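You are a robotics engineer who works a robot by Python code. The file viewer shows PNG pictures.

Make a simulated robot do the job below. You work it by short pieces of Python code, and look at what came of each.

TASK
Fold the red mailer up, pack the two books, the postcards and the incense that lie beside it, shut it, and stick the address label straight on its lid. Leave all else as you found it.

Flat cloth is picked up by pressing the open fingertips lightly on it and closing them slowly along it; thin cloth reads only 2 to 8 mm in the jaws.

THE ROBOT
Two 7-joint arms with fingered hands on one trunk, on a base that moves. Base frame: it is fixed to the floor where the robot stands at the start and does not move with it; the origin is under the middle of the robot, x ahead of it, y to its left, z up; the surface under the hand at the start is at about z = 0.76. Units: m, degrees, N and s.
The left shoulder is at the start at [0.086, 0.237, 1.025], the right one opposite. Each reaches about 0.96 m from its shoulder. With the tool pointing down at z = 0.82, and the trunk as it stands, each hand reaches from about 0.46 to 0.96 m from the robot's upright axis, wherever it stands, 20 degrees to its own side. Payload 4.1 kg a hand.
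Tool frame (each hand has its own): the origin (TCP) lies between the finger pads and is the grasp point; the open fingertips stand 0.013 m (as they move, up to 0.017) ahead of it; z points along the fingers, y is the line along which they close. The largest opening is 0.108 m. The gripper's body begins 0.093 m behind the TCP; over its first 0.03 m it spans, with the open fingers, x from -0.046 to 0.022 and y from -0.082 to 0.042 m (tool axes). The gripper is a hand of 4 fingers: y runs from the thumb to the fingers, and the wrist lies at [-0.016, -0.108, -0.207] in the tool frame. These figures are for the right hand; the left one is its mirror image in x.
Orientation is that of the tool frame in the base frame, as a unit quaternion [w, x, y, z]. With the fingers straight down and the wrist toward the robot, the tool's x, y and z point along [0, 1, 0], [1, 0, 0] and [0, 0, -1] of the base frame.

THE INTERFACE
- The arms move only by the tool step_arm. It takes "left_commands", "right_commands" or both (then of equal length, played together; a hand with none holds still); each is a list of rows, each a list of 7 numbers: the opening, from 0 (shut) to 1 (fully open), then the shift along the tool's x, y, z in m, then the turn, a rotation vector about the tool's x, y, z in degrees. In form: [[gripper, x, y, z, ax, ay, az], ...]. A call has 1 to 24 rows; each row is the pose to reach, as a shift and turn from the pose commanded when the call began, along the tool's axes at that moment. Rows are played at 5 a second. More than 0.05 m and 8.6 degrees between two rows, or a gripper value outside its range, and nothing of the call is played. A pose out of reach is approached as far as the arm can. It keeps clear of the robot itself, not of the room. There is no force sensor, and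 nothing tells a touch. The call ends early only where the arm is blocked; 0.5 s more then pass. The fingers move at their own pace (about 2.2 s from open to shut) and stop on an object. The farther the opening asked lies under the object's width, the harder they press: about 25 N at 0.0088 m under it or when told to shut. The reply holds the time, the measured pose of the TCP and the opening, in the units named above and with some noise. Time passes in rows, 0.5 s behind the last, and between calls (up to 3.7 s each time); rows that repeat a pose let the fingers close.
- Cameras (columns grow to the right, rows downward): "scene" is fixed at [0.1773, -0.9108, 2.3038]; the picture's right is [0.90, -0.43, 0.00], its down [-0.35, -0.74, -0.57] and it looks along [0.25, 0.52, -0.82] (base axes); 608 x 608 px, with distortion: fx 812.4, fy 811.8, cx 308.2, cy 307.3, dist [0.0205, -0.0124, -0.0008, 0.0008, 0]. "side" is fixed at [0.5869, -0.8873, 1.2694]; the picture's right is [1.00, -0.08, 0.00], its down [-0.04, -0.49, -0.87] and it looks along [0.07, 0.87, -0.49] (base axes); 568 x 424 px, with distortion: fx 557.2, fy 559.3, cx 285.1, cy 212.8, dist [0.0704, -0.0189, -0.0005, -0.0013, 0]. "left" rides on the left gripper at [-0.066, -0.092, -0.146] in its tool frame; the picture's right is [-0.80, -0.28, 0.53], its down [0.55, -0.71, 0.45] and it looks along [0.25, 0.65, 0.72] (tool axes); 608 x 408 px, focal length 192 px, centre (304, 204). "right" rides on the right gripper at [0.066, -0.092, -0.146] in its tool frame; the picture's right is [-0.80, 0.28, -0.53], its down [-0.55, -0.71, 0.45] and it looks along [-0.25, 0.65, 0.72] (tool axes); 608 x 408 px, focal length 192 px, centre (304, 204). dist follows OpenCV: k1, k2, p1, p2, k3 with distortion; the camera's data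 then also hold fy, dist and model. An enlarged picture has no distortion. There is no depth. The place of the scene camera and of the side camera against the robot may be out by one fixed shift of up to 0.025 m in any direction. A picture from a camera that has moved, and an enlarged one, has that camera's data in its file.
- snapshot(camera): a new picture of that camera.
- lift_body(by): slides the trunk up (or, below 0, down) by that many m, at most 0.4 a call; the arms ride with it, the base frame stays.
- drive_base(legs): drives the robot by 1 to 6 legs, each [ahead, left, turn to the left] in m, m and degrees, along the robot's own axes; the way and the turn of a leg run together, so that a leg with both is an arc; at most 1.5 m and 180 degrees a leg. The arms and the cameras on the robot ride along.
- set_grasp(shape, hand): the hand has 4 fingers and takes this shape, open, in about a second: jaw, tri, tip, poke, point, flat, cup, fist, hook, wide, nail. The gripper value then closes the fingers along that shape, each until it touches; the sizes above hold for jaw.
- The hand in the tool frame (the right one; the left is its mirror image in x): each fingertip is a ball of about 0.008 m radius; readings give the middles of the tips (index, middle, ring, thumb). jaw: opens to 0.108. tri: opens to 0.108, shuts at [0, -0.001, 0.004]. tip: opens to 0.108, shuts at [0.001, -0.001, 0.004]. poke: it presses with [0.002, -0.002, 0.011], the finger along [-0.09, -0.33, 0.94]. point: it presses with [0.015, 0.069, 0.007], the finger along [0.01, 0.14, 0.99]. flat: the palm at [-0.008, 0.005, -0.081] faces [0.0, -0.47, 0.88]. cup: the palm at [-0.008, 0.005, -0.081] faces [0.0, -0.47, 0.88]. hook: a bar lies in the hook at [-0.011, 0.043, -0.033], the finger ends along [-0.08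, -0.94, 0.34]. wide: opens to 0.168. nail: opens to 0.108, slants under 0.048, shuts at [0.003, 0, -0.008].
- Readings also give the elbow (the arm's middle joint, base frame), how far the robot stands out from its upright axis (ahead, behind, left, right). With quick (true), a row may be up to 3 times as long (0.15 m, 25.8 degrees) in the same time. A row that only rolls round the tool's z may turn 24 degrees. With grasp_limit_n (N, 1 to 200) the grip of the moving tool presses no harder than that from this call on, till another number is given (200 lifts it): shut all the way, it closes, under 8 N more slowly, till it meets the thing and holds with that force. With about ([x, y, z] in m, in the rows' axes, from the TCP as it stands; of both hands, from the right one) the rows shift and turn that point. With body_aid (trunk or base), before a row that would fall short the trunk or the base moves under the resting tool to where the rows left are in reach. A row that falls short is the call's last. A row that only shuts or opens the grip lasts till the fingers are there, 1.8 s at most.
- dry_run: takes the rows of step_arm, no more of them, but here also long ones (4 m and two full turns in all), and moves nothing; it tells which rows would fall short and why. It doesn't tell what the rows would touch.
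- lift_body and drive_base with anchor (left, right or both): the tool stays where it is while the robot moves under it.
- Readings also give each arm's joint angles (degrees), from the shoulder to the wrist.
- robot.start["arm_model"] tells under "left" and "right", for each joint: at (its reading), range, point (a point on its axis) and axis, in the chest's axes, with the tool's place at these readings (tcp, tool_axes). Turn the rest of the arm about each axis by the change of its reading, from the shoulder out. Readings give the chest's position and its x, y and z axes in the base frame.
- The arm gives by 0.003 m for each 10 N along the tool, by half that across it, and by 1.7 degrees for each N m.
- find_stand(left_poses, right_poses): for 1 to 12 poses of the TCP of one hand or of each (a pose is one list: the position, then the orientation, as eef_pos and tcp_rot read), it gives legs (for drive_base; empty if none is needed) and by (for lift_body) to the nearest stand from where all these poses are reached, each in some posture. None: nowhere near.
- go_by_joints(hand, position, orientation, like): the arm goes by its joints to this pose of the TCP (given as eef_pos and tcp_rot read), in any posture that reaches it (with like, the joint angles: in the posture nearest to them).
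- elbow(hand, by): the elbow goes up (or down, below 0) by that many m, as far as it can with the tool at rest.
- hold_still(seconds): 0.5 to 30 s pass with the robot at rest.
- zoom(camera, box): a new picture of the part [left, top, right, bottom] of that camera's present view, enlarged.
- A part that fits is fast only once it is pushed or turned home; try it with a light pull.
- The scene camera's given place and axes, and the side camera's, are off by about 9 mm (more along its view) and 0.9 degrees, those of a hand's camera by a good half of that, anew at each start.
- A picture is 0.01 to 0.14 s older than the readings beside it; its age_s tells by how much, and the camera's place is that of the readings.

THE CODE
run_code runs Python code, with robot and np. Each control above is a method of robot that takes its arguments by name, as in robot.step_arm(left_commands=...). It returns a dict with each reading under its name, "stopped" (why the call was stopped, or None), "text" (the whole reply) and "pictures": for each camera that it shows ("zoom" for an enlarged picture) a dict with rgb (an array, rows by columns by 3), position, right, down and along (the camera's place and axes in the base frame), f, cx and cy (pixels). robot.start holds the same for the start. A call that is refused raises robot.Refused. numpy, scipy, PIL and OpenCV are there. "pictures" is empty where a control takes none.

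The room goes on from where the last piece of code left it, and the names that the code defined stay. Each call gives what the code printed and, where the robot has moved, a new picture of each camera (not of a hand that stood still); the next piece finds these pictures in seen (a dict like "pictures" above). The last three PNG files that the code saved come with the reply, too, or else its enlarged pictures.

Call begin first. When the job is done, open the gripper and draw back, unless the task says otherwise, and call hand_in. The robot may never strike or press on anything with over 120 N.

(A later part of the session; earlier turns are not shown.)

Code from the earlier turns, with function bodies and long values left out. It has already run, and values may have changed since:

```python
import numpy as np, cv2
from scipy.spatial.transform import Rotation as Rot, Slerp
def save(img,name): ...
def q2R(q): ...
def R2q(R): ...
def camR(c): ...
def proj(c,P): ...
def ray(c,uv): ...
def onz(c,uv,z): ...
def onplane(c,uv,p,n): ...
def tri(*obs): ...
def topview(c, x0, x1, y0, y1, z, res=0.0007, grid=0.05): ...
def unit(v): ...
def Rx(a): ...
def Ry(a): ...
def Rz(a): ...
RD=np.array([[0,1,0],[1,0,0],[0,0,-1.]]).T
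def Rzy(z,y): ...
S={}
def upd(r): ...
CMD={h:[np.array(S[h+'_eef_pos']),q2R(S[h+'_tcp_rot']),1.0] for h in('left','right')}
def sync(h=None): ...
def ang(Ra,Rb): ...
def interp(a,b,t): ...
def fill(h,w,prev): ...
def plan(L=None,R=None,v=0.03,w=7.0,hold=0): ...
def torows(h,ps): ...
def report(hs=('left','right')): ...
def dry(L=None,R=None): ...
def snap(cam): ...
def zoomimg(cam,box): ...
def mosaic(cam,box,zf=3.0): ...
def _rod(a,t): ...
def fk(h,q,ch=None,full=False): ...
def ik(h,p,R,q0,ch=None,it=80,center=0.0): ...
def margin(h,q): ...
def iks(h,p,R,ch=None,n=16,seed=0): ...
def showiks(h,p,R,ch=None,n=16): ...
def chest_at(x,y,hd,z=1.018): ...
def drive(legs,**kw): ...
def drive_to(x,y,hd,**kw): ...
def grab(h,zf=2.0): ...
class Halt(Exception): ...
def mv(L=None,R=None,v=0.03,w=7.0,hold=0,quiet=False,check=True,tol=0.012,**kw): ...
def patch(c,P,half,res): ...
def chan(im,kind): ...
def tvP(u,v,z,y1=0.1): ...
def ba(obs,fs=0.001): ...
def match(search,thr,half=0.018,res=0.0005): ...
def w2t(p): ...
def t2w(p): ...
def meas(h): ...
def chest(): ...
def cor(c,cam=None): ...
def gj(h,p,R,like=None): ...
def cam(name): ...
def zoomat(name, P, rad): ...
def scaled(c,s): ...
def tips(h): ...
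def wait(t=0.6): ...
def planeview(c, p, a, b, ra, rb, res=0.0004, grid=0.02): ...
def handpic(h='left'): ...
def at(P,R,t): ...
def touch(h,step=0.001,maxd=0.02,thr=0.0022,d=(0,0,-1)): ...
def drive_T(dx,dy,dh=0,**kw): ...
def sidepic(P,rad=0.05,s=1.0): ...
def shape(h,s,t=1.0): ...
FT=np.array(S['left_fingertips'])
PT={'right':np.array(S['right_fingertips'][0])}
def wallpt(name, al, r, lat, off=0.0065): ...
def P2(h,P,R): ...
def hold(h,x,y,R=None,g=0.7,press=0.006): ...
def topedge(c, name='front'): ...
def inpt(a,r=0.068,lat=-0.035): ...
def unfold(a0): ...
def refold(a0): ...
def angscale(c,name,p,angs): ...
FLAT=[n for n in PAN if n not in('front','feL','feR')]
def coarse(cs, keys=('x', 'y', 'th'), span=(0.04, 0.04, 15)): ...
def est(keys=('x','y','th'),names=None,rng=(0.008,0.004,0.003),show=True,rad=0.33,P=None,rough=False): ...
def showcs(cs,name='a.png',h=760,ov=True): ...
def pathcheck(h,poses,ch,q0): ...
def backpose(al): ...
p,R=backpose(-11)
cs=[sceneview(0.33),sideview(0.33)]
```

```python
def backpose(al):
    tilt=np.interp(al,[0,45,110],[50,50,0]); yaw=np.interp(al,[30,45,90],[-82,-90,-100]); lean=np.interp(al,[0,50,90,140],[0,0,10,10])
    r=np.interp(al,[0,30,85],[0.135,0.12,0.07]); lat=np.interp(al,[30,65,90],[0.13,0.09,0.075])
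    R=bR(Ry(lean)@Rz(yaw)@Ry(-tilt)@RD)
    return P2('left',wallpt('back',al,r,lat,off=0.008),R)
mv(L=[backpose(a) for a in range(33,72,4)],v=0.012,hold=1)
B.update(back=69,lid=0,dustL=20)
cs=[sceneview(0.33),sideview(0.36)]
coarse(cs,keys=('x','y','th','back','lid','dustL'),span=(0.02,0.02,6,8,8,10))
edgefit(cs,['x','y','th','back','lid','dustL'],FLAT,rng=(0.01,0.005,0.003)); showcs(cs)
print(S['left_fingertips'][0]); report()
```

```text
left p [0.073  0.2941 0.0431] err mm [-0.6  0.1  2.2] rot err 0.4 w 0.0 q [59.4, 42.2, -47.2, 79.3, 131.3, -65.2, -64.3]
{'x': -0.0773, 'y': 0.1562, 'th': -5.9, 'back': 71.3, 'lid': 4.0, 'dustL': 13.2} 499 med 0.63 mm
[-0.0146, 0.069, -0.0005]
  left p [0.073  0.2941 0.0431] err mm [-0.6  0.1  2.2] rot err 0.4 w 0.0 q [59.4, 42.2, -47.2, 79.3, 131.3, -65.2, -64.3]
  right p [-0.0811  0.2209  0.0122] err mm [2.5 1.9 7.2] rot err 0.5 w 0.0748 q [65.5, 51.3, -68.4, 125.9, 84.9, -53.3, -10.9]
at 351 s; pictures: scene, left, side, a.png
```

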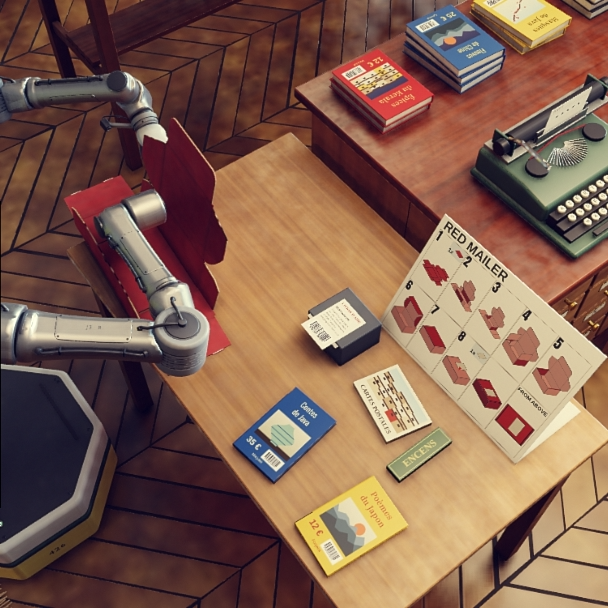

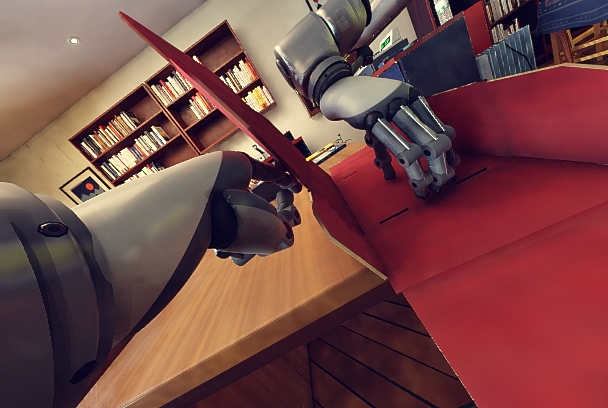

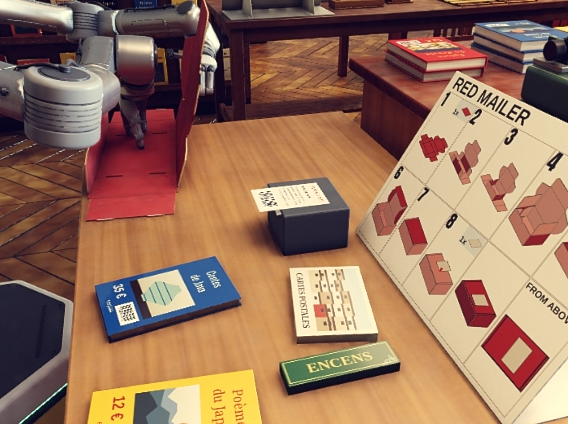

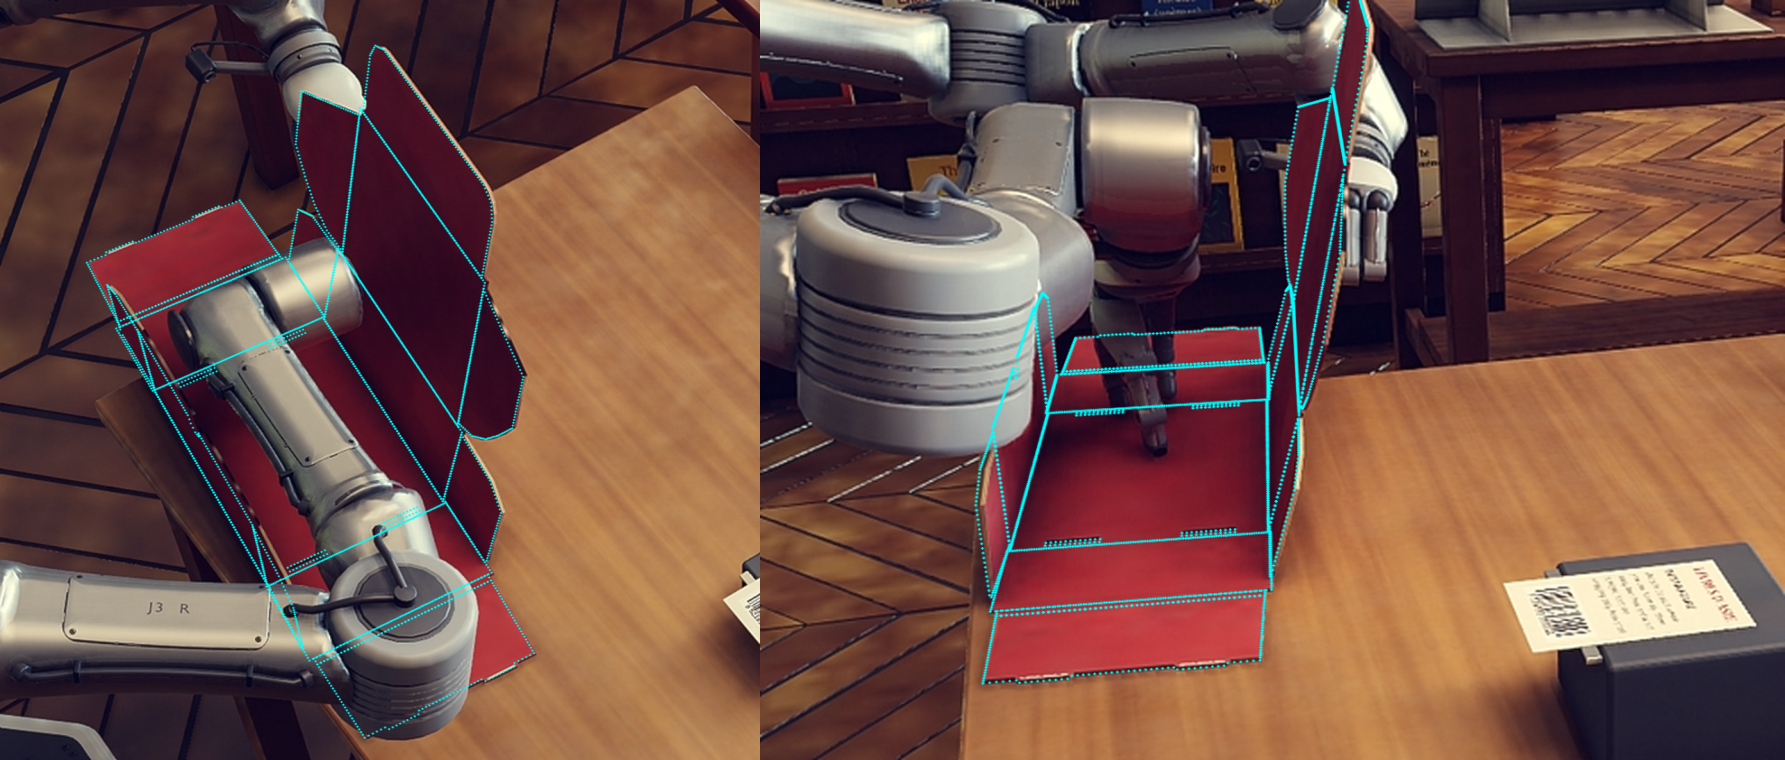

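```python
def estb(keys=('x','y','th','back','lid','dustL'),show=True,span=None):
    cs=[sceneview(0.33,bp(0.05,0,0.08)),sideview(0.36,bp(0.05,0,0.12))]
    coarse(cs,keys=keys,span=span or [0.015 if k in('x','y') else 4 if k=='th' else 8 for k in keys])
    edgefit(cs,list(keys),None,rng=(0.008,0.004,0.003))
    if show: showcs(cs)
    return cs
mv(L=[backpose(a) for a in range(73,102,4)],v=0.012,hold=1)
B.update(back=100); estb(show=False)
mv(L=[backpose(a) for a in range(96,40,-6)],v=0.012,hold=2)
B.update(back=52); cs=estb()
```

```text
left p [0.0378 0.2835 0.0614] err mm [0.6 0.3 2. ] rot err 0.7 w 0.1033 q [72.7, 41.4, -59.2, 85.4, 121.9, -73.7, -49.2]
{'x': -0.0745, 'y': 0.1565, 'th': -6.2, 'back': 99.3, 'lid': -0.6, 'dustL': -2.5} 394 med 0.67 mm
  left p [0.1221 0.2945 0.0205] err mm [-1.3 -1.9  3.6] rot err 0.2 w 0.0 q [54.7, 31.9, -35.2, 56.9, 138.7, -73.8, -84.8]
{'x': -0.0773, 'y': 0.1549, 'th': -5.9, 'back': 55.1, 'lid': -1.9, 'dustL': 13.5} 755 med 0.56 mm
at 356 s; pictures: scene, left, side, a.png
```

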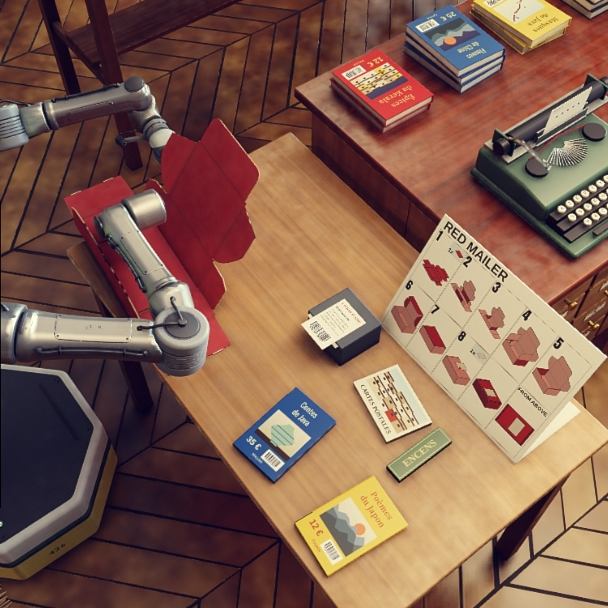

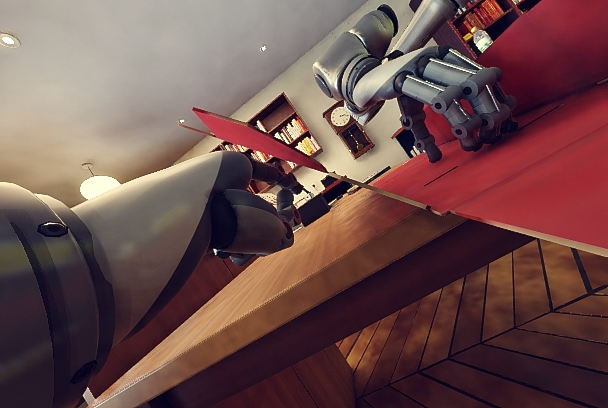

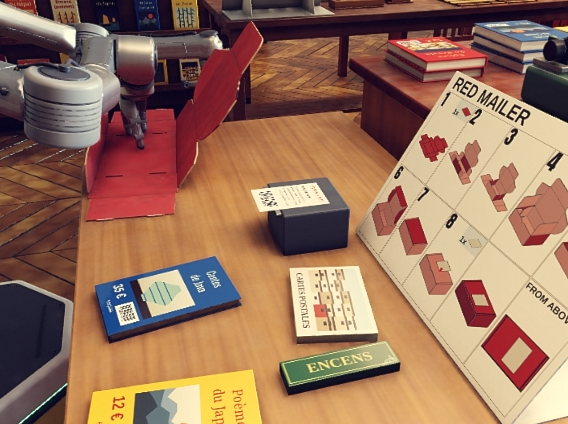

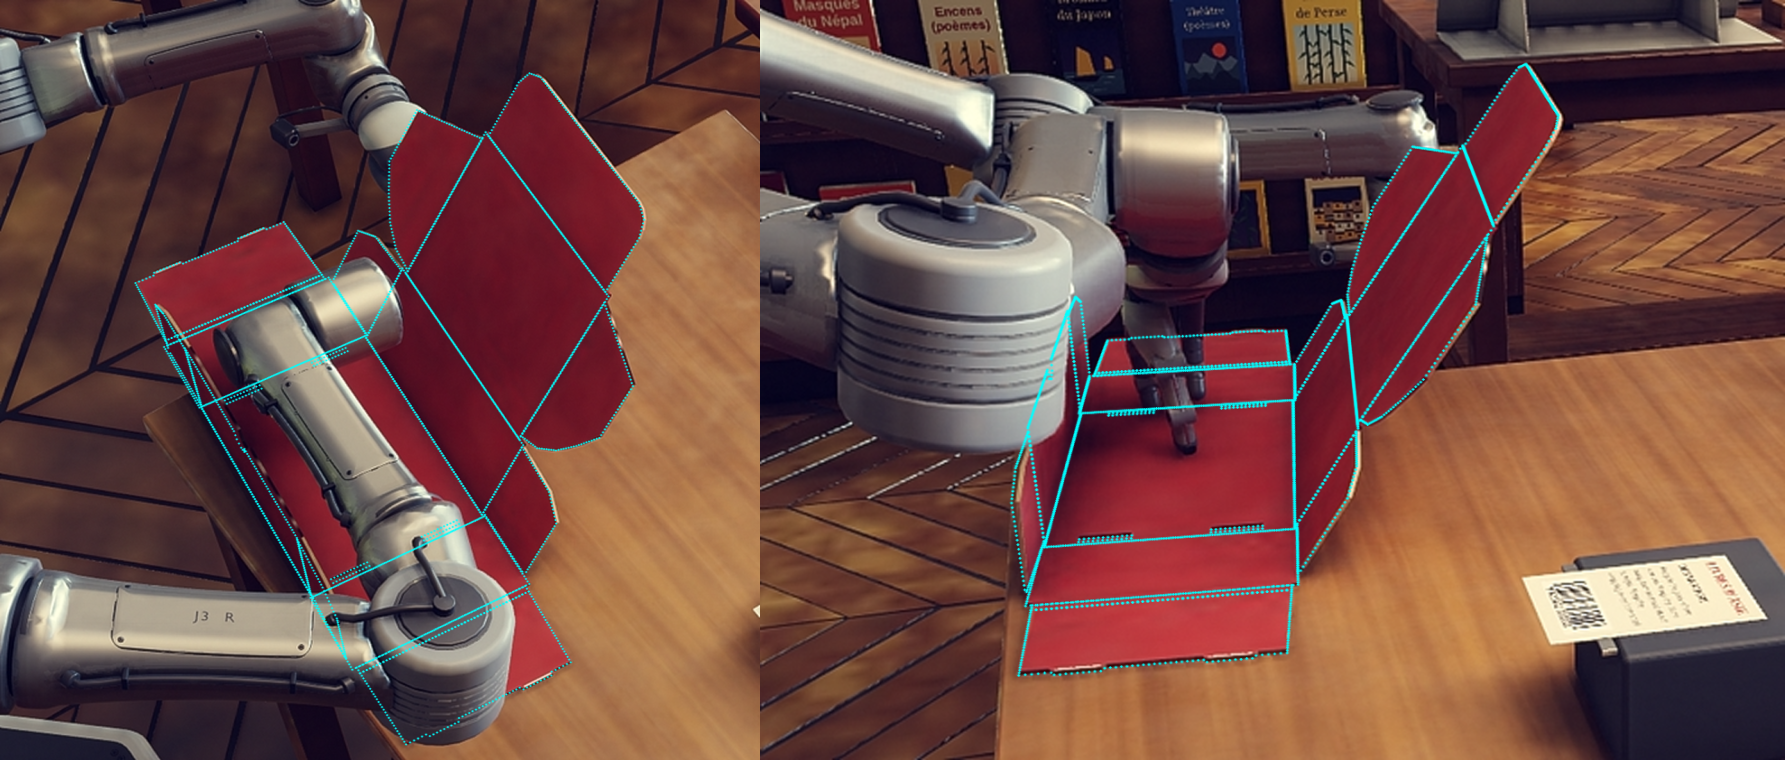

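```python
FTR=FT*[-1,1,1]
def stoppose(yaw=25,tilt=0,lat=0.07,gap=0.002):
    R=bR(Rz(yaw)@Ry(-tilt)@RD); return (at(bp(-0.0815-0.008-gap,lat,0.008),R,FTR[1]),R)
def backpose(al):
    tilt=np.interp(al,[0,45,110],[50,50,0]); yaw=np.interp(al,[30,45,90],[-82,-90,-100]); lean=np.interp(al,[0,50,90,140],[0,0,10,10])
    r=np.interp(al,[45,85],[0.09,0.072]); lat=0.07
    R=bR(Ry(lean)@Rz(yaw)@Ry(-tilt)@RD)
    return P2('left',wallpt('back',al,r,lat,off=0.008),R)
res=[]
for cx in(-0.6,-0.66,-0.72):
  for cy in(0.15,0.24,0.33):
    for cz in(0.2,0.3,0.4):
      for hd in(0,-20):
        ch=(np.array([cx,cy,cz]),Rz(hd))
        a=pathcheck('left',[backpose(a) for a in(45,70,100,140)],ch,S['left_joint angles'])[0]
        b,q=pathcheck('right',[stoppose()],ch,[50,45,-70,125,30,-70,50])
        res.append((min(a+b),cx,cy,cz,hd,a,b,q))
res.sort(key=lambda r:-r[0])
for r in res[:10]: print(r)
```

```text
(18, -0.6, 0.15, 0.4, -20, [24, 31, 37, 40], [18], array([ 26.,   4., -87., 120.,  -7., -96.,  58.]))
(17, -0.66, 0.24, 0.4, -20, [17, 31, 36, 42], [19], array([ 41.,  20., -86., 125.,   7., -86.,  67.]))
(15, -0.66, 0.15, 0.3, -20, [21, 26, 29, 35], [15], array([  84.,   10., -100.,  128.,   30.,  -83.,  106.]))
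(14, -0.6, 0.24, 0.4, -20, [31, 38, 41, 39], [14], array([ 16.,  13., -77., 129.,  -8., -93.,  44.]))
(12, -0.72, 0.15, 0.2, -20, [12, 17, 18, 25], [18], array([ 99.,  16., -91., 125.,  47., -74., 102.]))
(10, -0.72, 0.24, 0.2, -20, [23, 24, 22, 29], [10], array([ 92.,  29., -90., 134.,  44., -74.,  95.]))
(9, -0.66, 0.15, 0.2, -20, [25, 25, 25, 30], [9], array([103.,  15., -94., 134.,  46., -77., 113.]))
(8, -0.6, 0.15, 0.3, -20, [28, 31, 34, 35], [8], array([  87.,    6., -104.,  136.,   29.,  -89.,  117.]))
(7, -0.66, 0.24, 0.3, -20, [29, 32, 33, 39], [7], array([ 74.,  24., -97., 137.,  24., -84.,  95.]))
(6, -0.6, 0.33, 0.4, -20, [37, 43, 45, 43], [6], array([ 22.,  31., -76., 137.,   0., -85.,  51.]))
at 356 s; pictures: none, as the robot has not moved
```

```python
pl=CMD['left'][0].copy()
mv(L=[(pl+[0.0,0.12,0.0],),(pl+[-0.08,0.2,0.12],)],R=[(CMD['right'][0]+[0,0,0.06],),(CMD['right'][0]+[0,0,0.14],)],quiet=True)
r=upd(robot.lift_body(by=0.12)); sync()
def goto(cx,cy,hd,**kw):
    # chest to (cx,cy) in table axes, heading hd against the table
    for k in range(2):
        b=S['robot x, y, heading']; ax=w2t([b[0],b[1],0]); h0=b[2]-11.7
        tgt=np.array([cx,cy,0])-Rz(hd)@np.array([0.017,0,0]); d=Rz(-h0)@np.array([tgt[0]-ax[0],tgt[1]-ax[1],0]); dh=hd-h0
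        if np.linalg.norm(d)<0.012 and abs(dh)<1.5: break
        d=Rz(-dh/2)@d; drive([[float(d[0]),float(d[1]),float(dh)]],**kw)
    wait(1.0); trim(); print('chest',chest()[0])
def trim(hs=('left','right')):
    P={h:[] for h in hs}; Q={h:[] for h in hs}
    for i in range(3):
        wait(0.5)
        for h in hs: P[h].append(meas(h)[0]); Q[h].append(meas(h)[1])
    for h in hs: CMD[h][0]=np.mean(P[h],0); CMD[h][1]=Rot.from_matrix(np.array(Q[h])).mean().as_matrix()
goto(-0.66,0.24,-20); report()
```

```text
None [-0.2765, 0.2406, -7.7]
chest [-0.6572  0.2382  0.403 ]
  left p [-0.0114  0.2733  0.2581] err mm [0. 0. 0.] rot err 0.0 w 0.0 q [39.6, 56.2, -14.2, 83.1, 145.6, -82.4, -68.6]
  right p [-0.2208  0.056   0.2667] err mm [0. 0. 0.] rot err 0.0 w 0.0775 q [78.6, 56.7, -58.6, 130.4, 101.1, -59.8, -5.3]
at 366 s; pictures: scene, right, left, side
```

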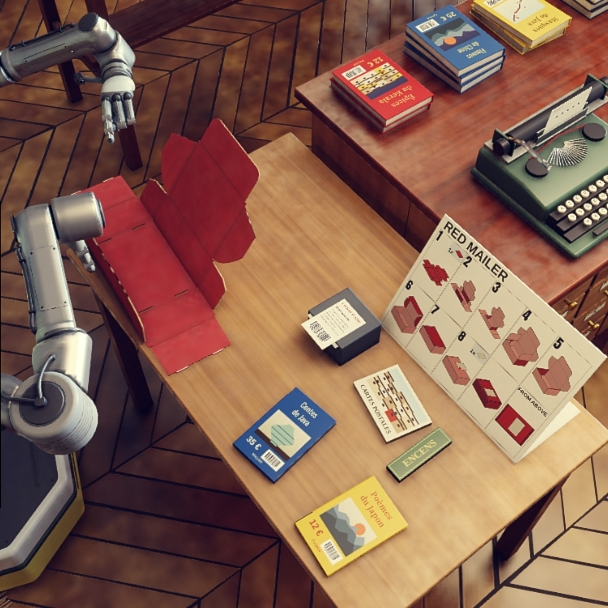

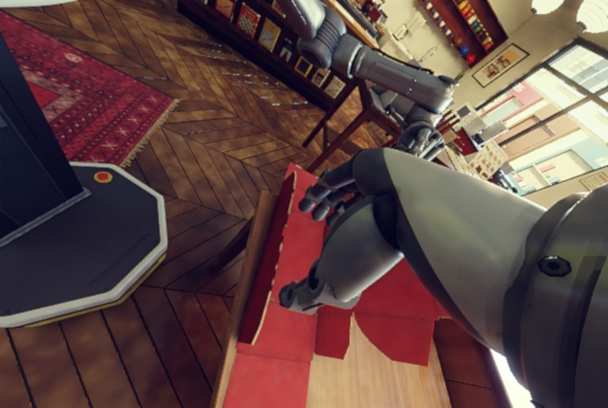

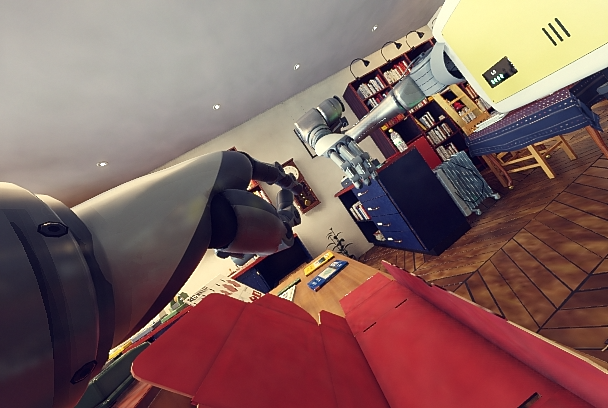

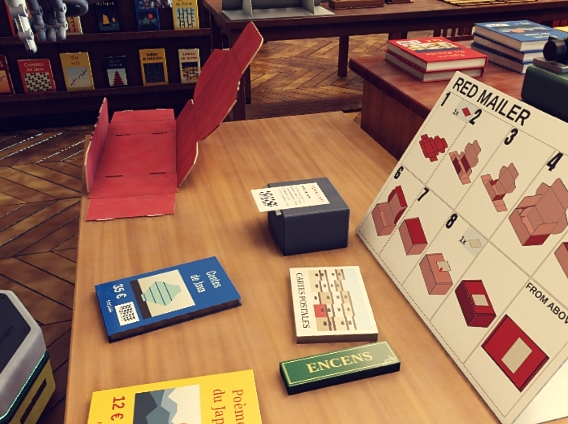

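```python
estb(show=False)
shape('right','flat')
p,R=stoppose(gap=0.004)
mv(L=[([-0.03,0.45,0.22],)],R=[(p+[0.0,-0.08,0.2],Rz(15)@R),(p+[-0.01,-0.01,0.10],R),(p+[-0.006,0,0.02],R)],quiet=True)
mv(R=[(p,R)],v=0.01,hold=1); print(tips('right'),w2t(S['right_elbow']))
p,R=backpose(42)
o=bR(np.eye(3))
r=dry(L=[(p+o@[-0.02,0.15,0.06],R),(p+o@[0,0.13,0.0],R),(p,R)])
```

```text
{'x': -0.0767, 'y': 0.1544, 'th': -5.9, 'back': 56.0, 'lid': -2.9, 'dustL': 13.2} 789 med 0.59 mm
right flat None 0.1037 [[0.0124, 0.1043, -0.0263], [-0.0111, 0.1138, -0.0207], [-0.0356, 0.1052, -0.0258], [0.0142, 0.0527, -0.0298]]
  right p [-0.2731  0.2083 -0.0126] err mm [-0.1  1.   0.1] rot err 0.3 w 0.1037 q [27.5, 14.7, -76.1, 124.4, 0.3, -89.5, 51.3]
[[-0.1788  0.2545  0.0137]
 [-0.1621  0.2354  0.0082]
 [-0.1621  0.2094  0.0134]
 [-0.2281  0.2392  0.0171]] [-0.5286 -0.118   0.0695]
left hand would fall short: row 1, 2, 3 (row 1: the arm is stretched; short by 0.016 m and 1.0 degrees; the last pose is in reach with the trunk moved by -0.05 m; with body_aid the robot looks for a place from which the rows are in reach)
left fingertips at the last pose, as now bent (base frame): [[0.479, 0.363, 0.821], [0.492, 0.461, 0.802], [0.507, 0.469, 0.804], [0.477, 0.407, 0.813]]
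at 373 s; pictures: scene, right, left, side, 665_zoom.png, 667_zoom.png
```

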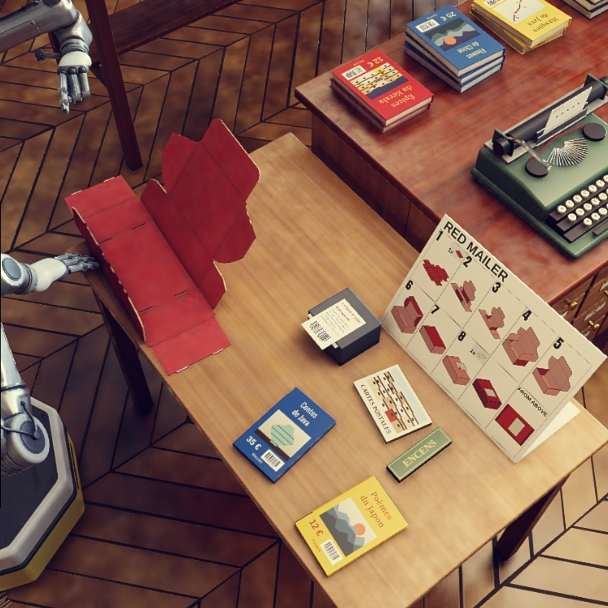

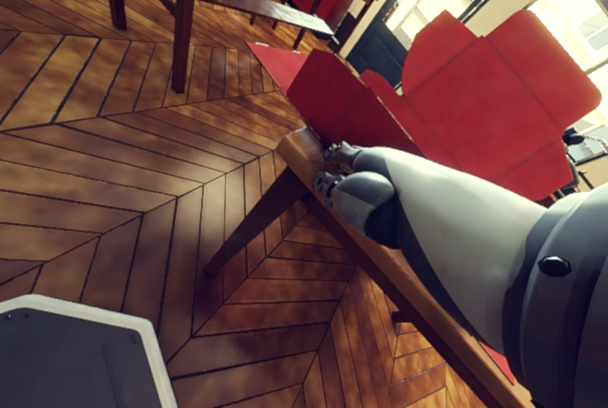

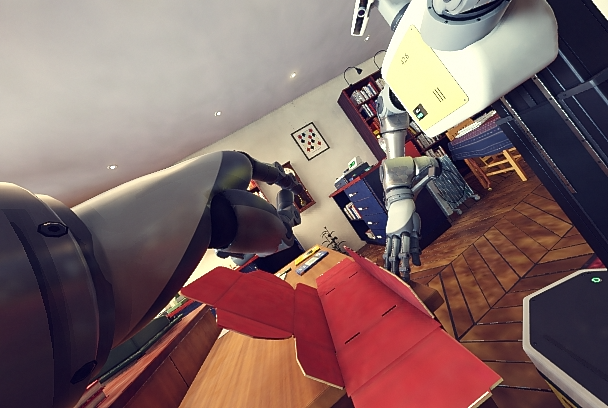

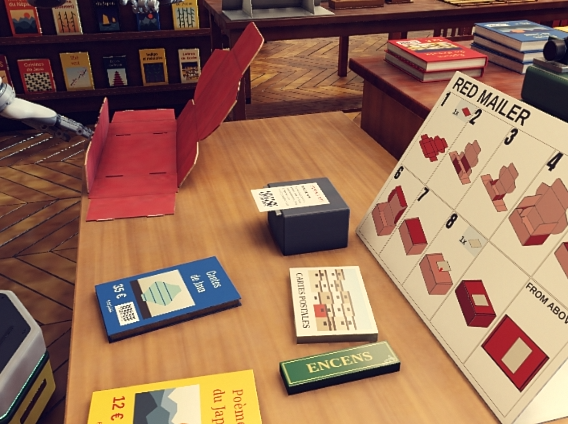

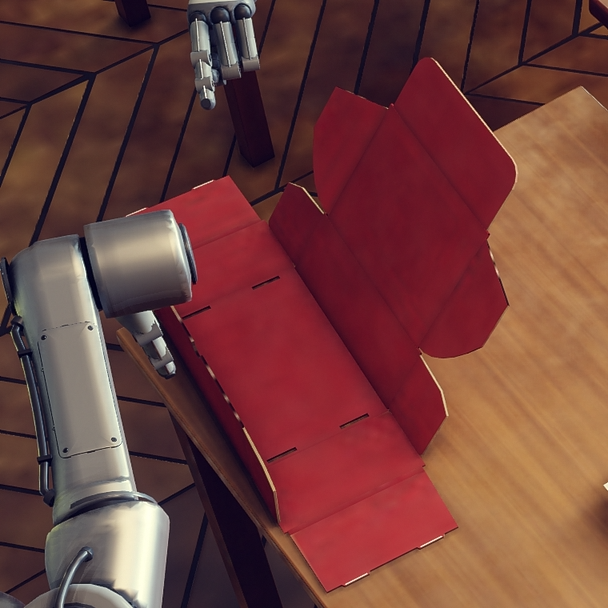

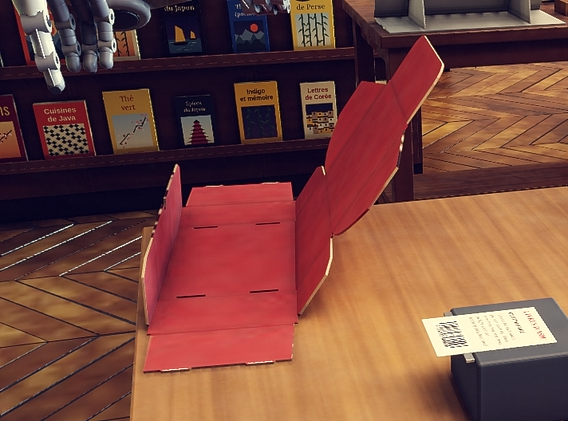

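```python
r=upd(robot.lift_body(by=-0.07,anchor='both')); print(r['stopped']); wait(0.6); report()
p,R=backpose(44); Ra=Rz(8)@R
pa=at(wallpt('back',46,0.09,0.215,off=0.012),Ra,PT['left'])
r=dry(L=[(pa+o@[-0.03,0.02,0.08],Ra),(pa,Ra),(p,R)])
```

```text
None
  left p [-0.0304  0.4512  0.2201] err mm [-0.4  1.2  0.1] rot err 0.0 w 0.0 q [29.9, 69.8, -4.4, 75.3, 157.2, -99.5, -72.1]
  right p [-0.2732  0.2079 -0.0127] err mm [-0.2  0.6 -0. ] rot err 0.2 w 0.1037 q [32.8, 11.9, -72.2, 131.9, 6.0, -101.0, 51.9]
every row is in reach
left fingertips at the last pose, as now bent (base frame): [[0.476, 0.363, 0.822], [0.492, 0.461, 0.804], [0.507, 0.469, 0.805], [0.476, 0.408, 0.815]]
at 375 s; pictures: scene, side
```

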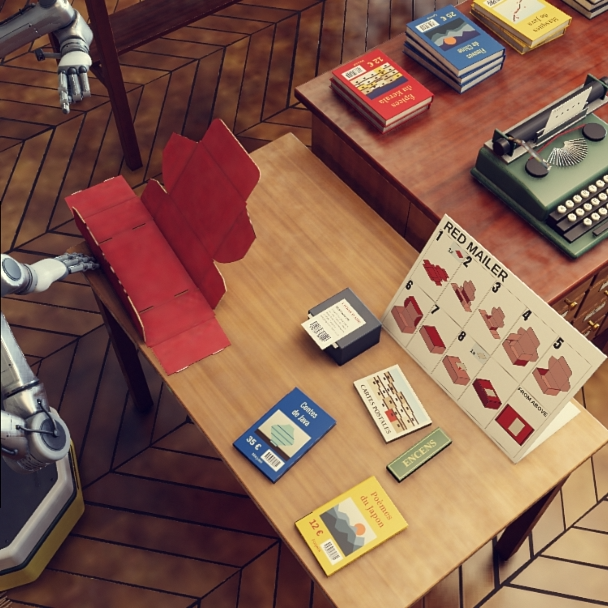

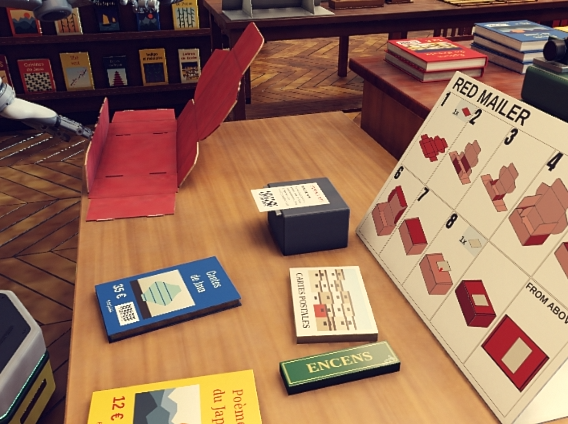

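```python
mv(L=[(pa+o@[-0.03,0.02,0.08],Ra),(pa,Ra),(p,R)],quiet=True)
mv(L=[backpose(a) for a in range(48,102,4)],v=0.012,hold=1)
B.update(back=95); cs=estb(keys=('x','y','th','back','lid'))
print(S['left_fingertips'][0],tips('right'))
```

```text
left p [0.0383 0.2767 0.0598] err mm [ 0.5  0.3 -0.7] rot err 0.1 w 0.1036 q [51.1, 53.7, -34.2, 80.8, 112.1, -83.6, -53.2]
{'x': -0.078, 'y': 0.1535, 'th': -7.5, 'back': 98.8, 'lid': 1.6} 550 med 0.72 mm
[-0.0152, 0.067, 0.0003] [[-0.18    0.252   0.013 ]
 [-0.1633  0.2329  0.0074]
 [-0.1635  0.2069  0.0126]
 [-0.2275  0.2372  0.0172]]
at 382 s; pictures: scene, left, side, a.png
```

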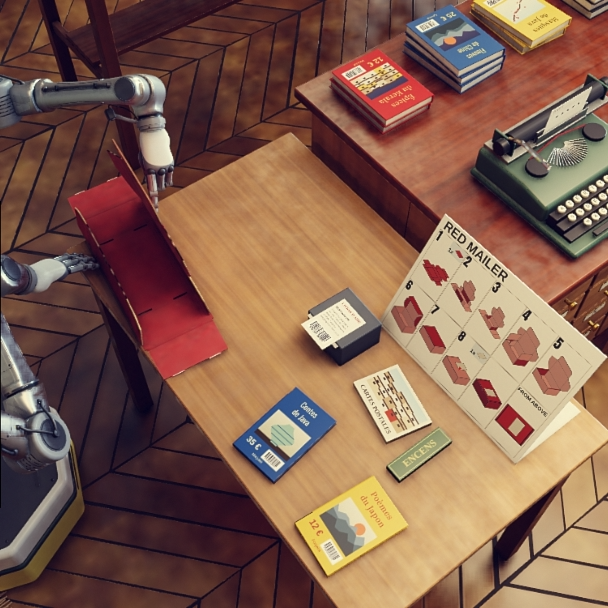

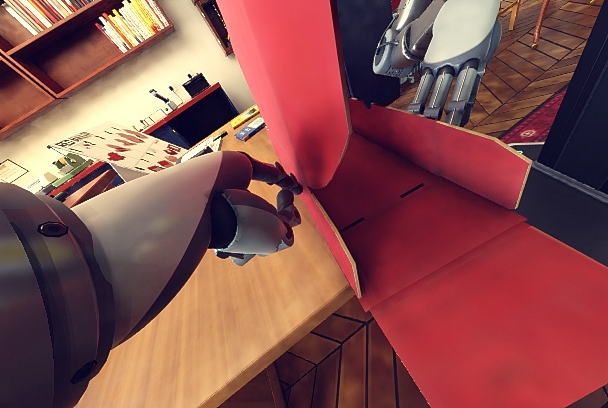

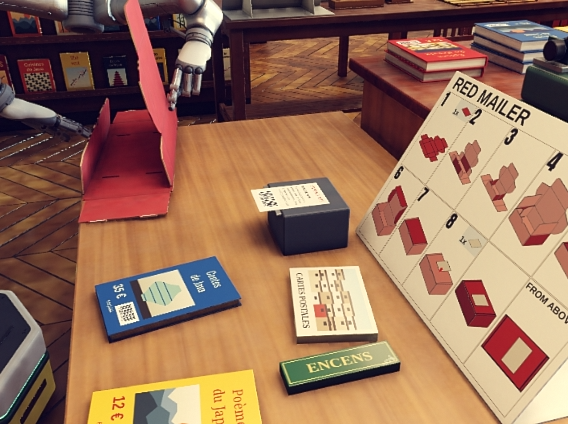

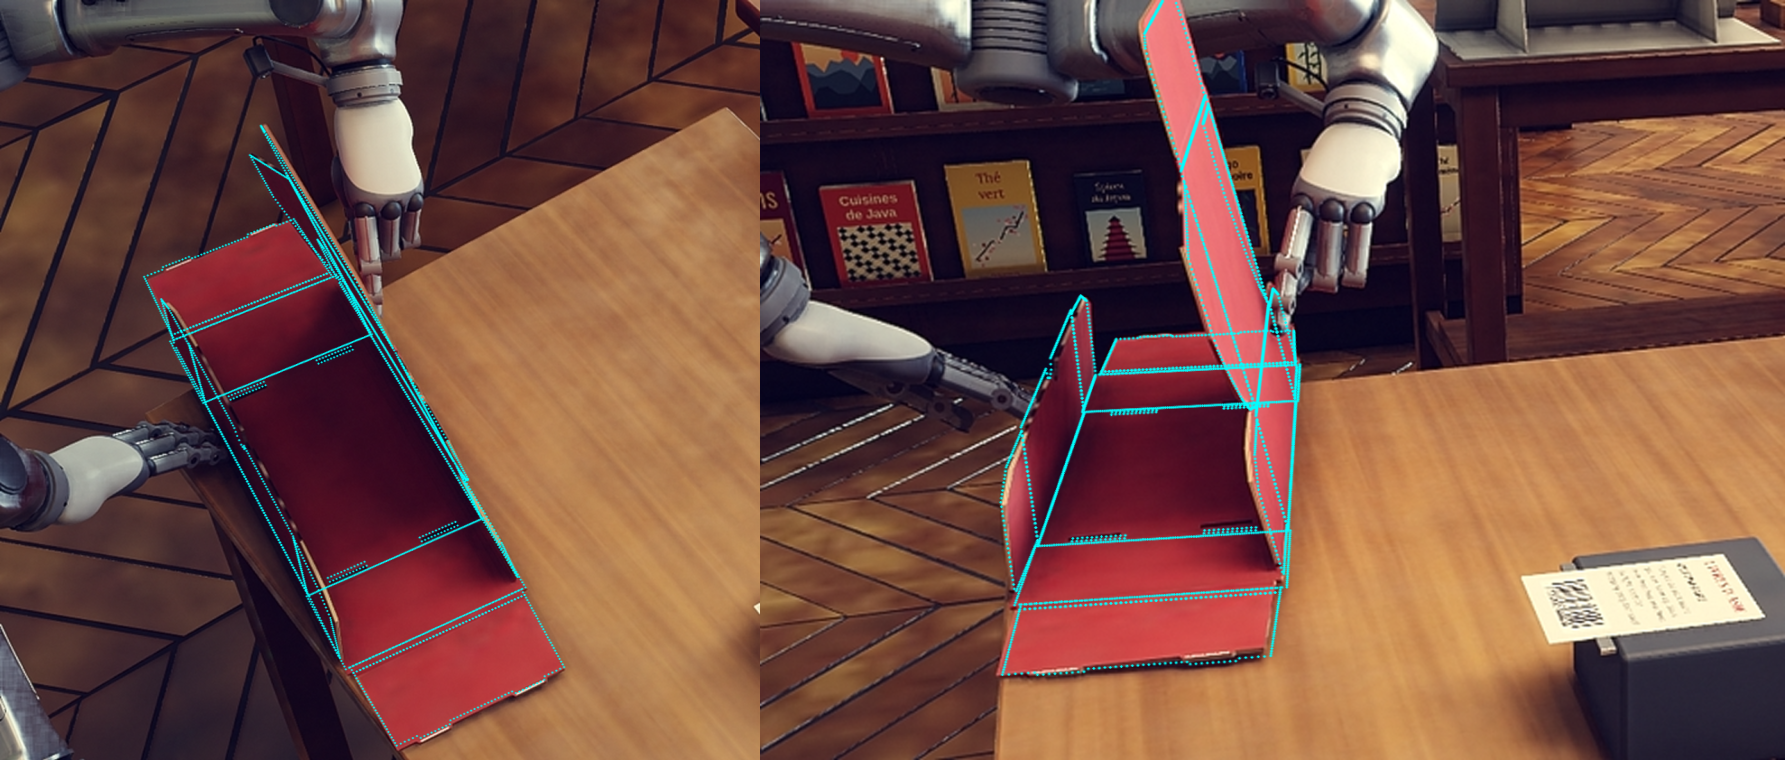

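```python
mv(L=[backpose(a) for a in range(104,129,4)],v=0.012,hold=1)
B.update(back=126); cs=estb(keys=('x','y','th','back','lid'),show=False)
mv(L=[backpose(a) for a in (132,136,140,144)],v=0.012,hold=1)
B.update(back=141); cs=estb(keys=('x','y','th','back','lid'),show=False); showcs(cs,'b.png'); print(S['left_fingertips'][0])
mv(L=[backpose(a) for a in range(138,77,-6)],v=0.012,hold=2)
B.update(back=92); cs=estb(keys=('x','y','th','back','lid'))
```

```text
left p [0.0086 0.2794 0.0573] err mm [ 0.2  2.4 -1.5] rot err 0.5 w 0.1036 q [51.1, 55.8, -37.3, 90.4, 107.6, -83.8, -46.7]
{'x': -0.0772, 'y': 0.1519, 'th': -7.5, 'back': 125.9, 'lid': 0.2} 843 med 0.52 mm
  left p [-0.0053  0.2794  0.0469] err mm [0.9 2.  1. ] rot err 0.8 w 0.0 q [48.8, 56.2, -36.9, 93.0, 107.5, -82.1, -46.3]
{'x': -0.079, 'y': 0.1506, 'th': -7.4, 'back': 137.4, 'lid': 1.3} 775 med 0.52 mm
[-0.0154, 0.0679, 0.0003]
  left p [0.0611 0.2656 0.0423] err mm [ 0.6  2.9 -0.6] rot err 0.4 w 0.1039 q [46.5, 48.5, -25.6, 70.0, 118.5, -82.0, -65.4]
{'x': -0.0755, 'y': 0.1492, 'th': -7.6, 'back': 96.5, 'lid': 1.0} 602 med 0.63 mm
at 389 s; pictures: scene, left, side, b.png, a.png
```

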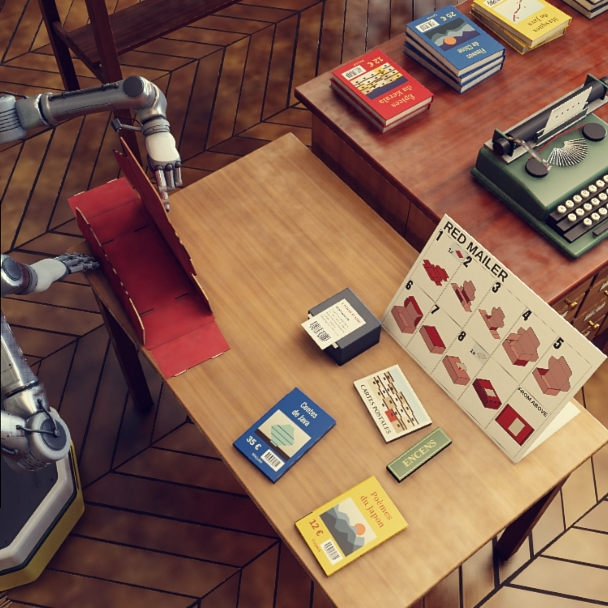

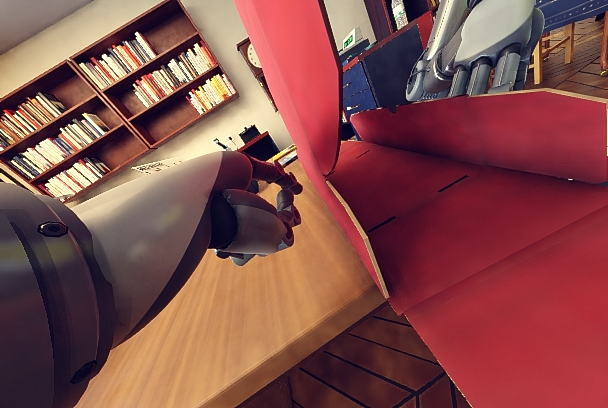

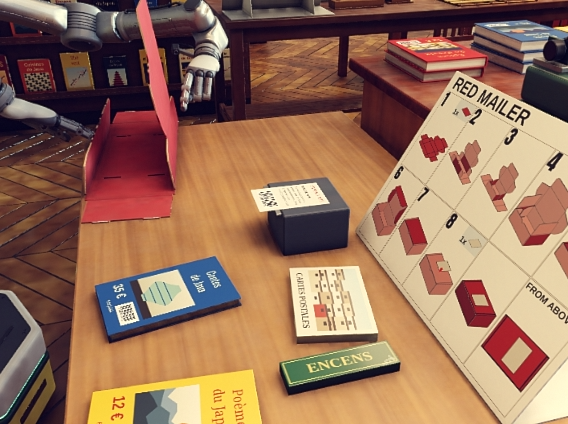

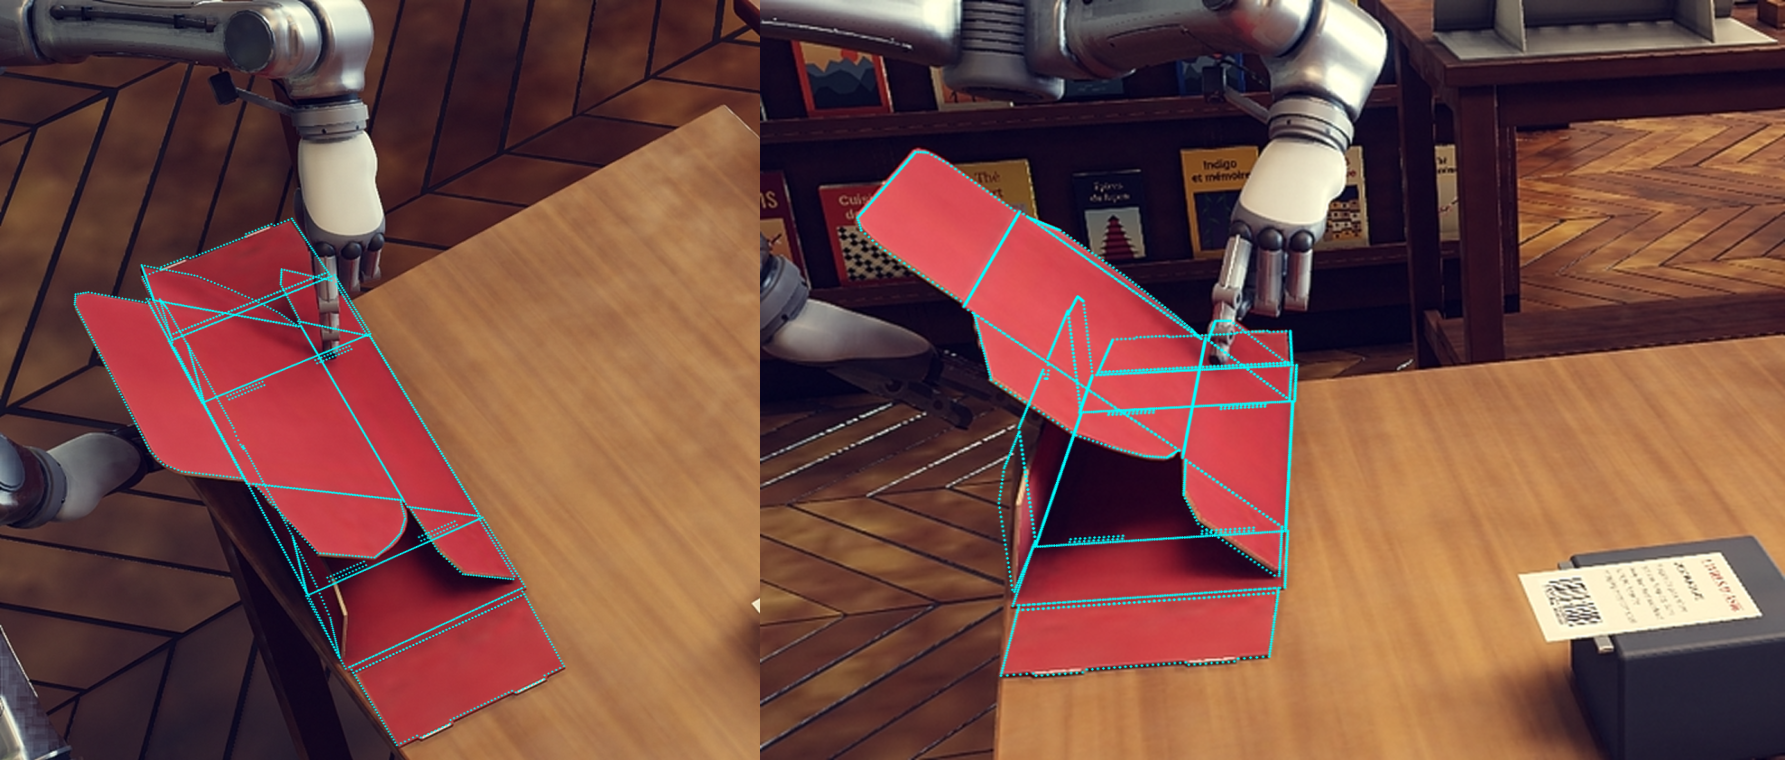

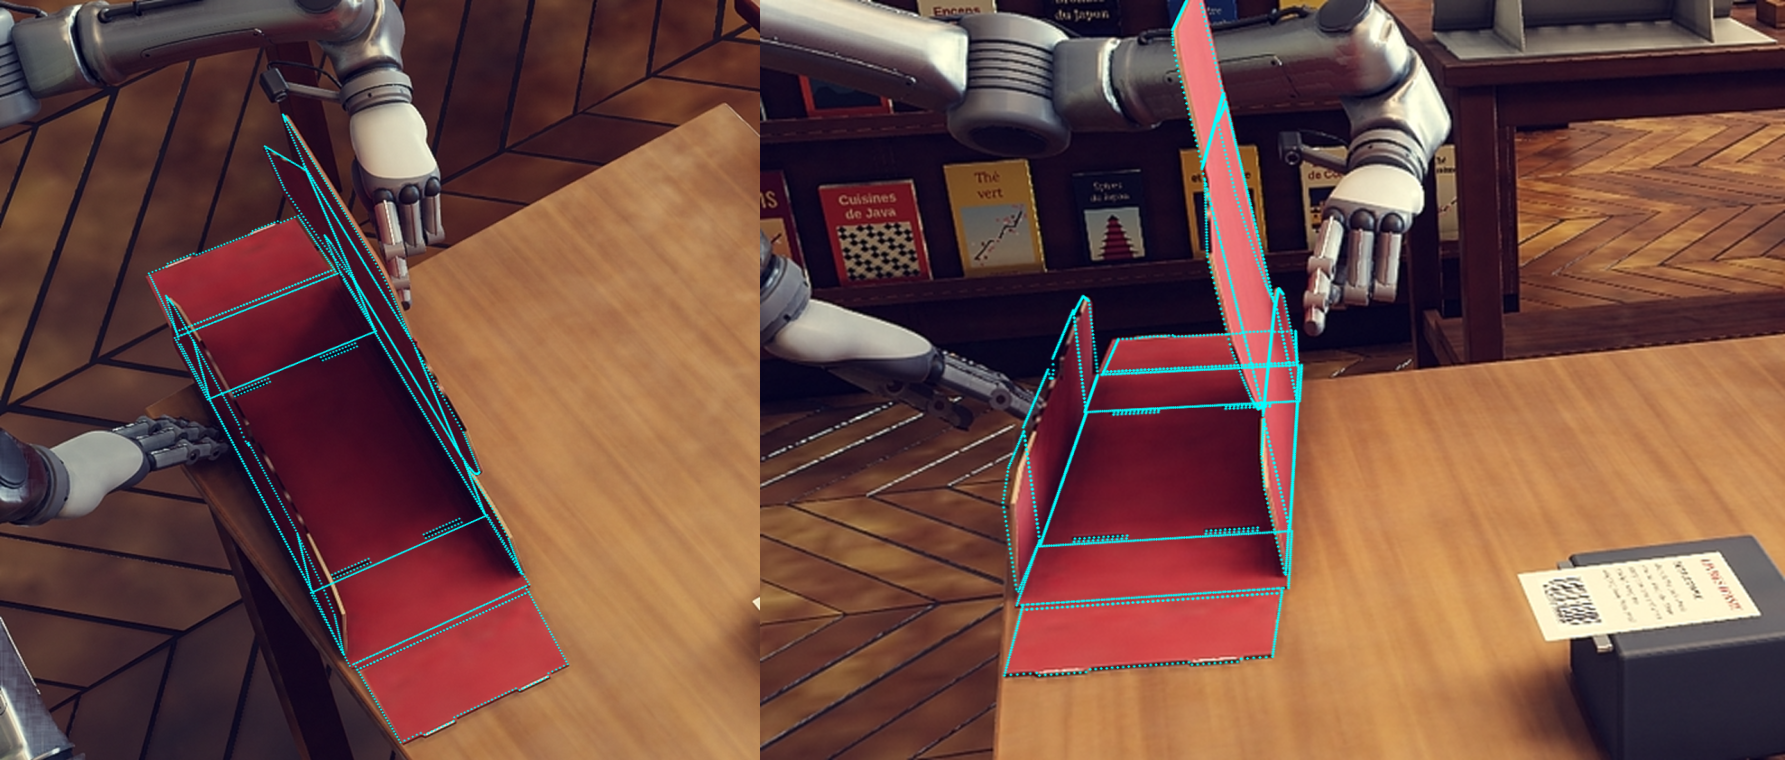

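```python
B['front']=96; B['dustL']=5
pr=CMD['right'][0].copy()
mv(R=[(pr+[-0.01,-0.005,0.03],),(pr+[0.0,-0.06,0.16],)],quiet=True)
shape('right','jaw',0)
RH=bR(Rz(90)@RD)
mv(R=[(bp(-0.06,-0.05,0.14),RH,0.5),(bp(-0.02,-0.05,0.13),),(bp(-0.02,-0.05,0.04),)],hold=1,quiet=True)
hold('right',-0.02,-0.05,g=0.5,press=0.003)
mv(R=[(bp(0.04,-0.05,0.008),),(bp(0.04,-0.05,0.005),)],v=0.008,hold=1)
B['back']=85; cs=estb(keys=('x','y','th','back','lid'))
```

```text
right jaw None 0.1045 [[0.0086, 0.0641, 0.0031], [-0.0101, 0.0675, 0.0042], [-0.0279, 0.0665, -0.0007], [-0.0069, -0.0536, 0.0037]]
  right p [-0.1012  0.103   0.01  ] err mm [0.8 0.6 2. ] rot err 0.1 w 0.0535 q [100.9, 30.8, -127.0, 86.7, -1.2, 26.9, 81.7]
  right p [-0.043   0.0953  0.0107] err mm [-0.5  0.9  5.7] rot err 0.3 w 0.0538 q [98.8, 25.4, -127.4, 71.0, 1.7, 37.1, 80.3]
{'x': -0.0744, 'y': 0.1485, 'th': -8.0, 'back': 86.1, 'lid': 0.3} 555 med 0.85 mm
at 402 s; pictures: scene, right, side, a.png
```

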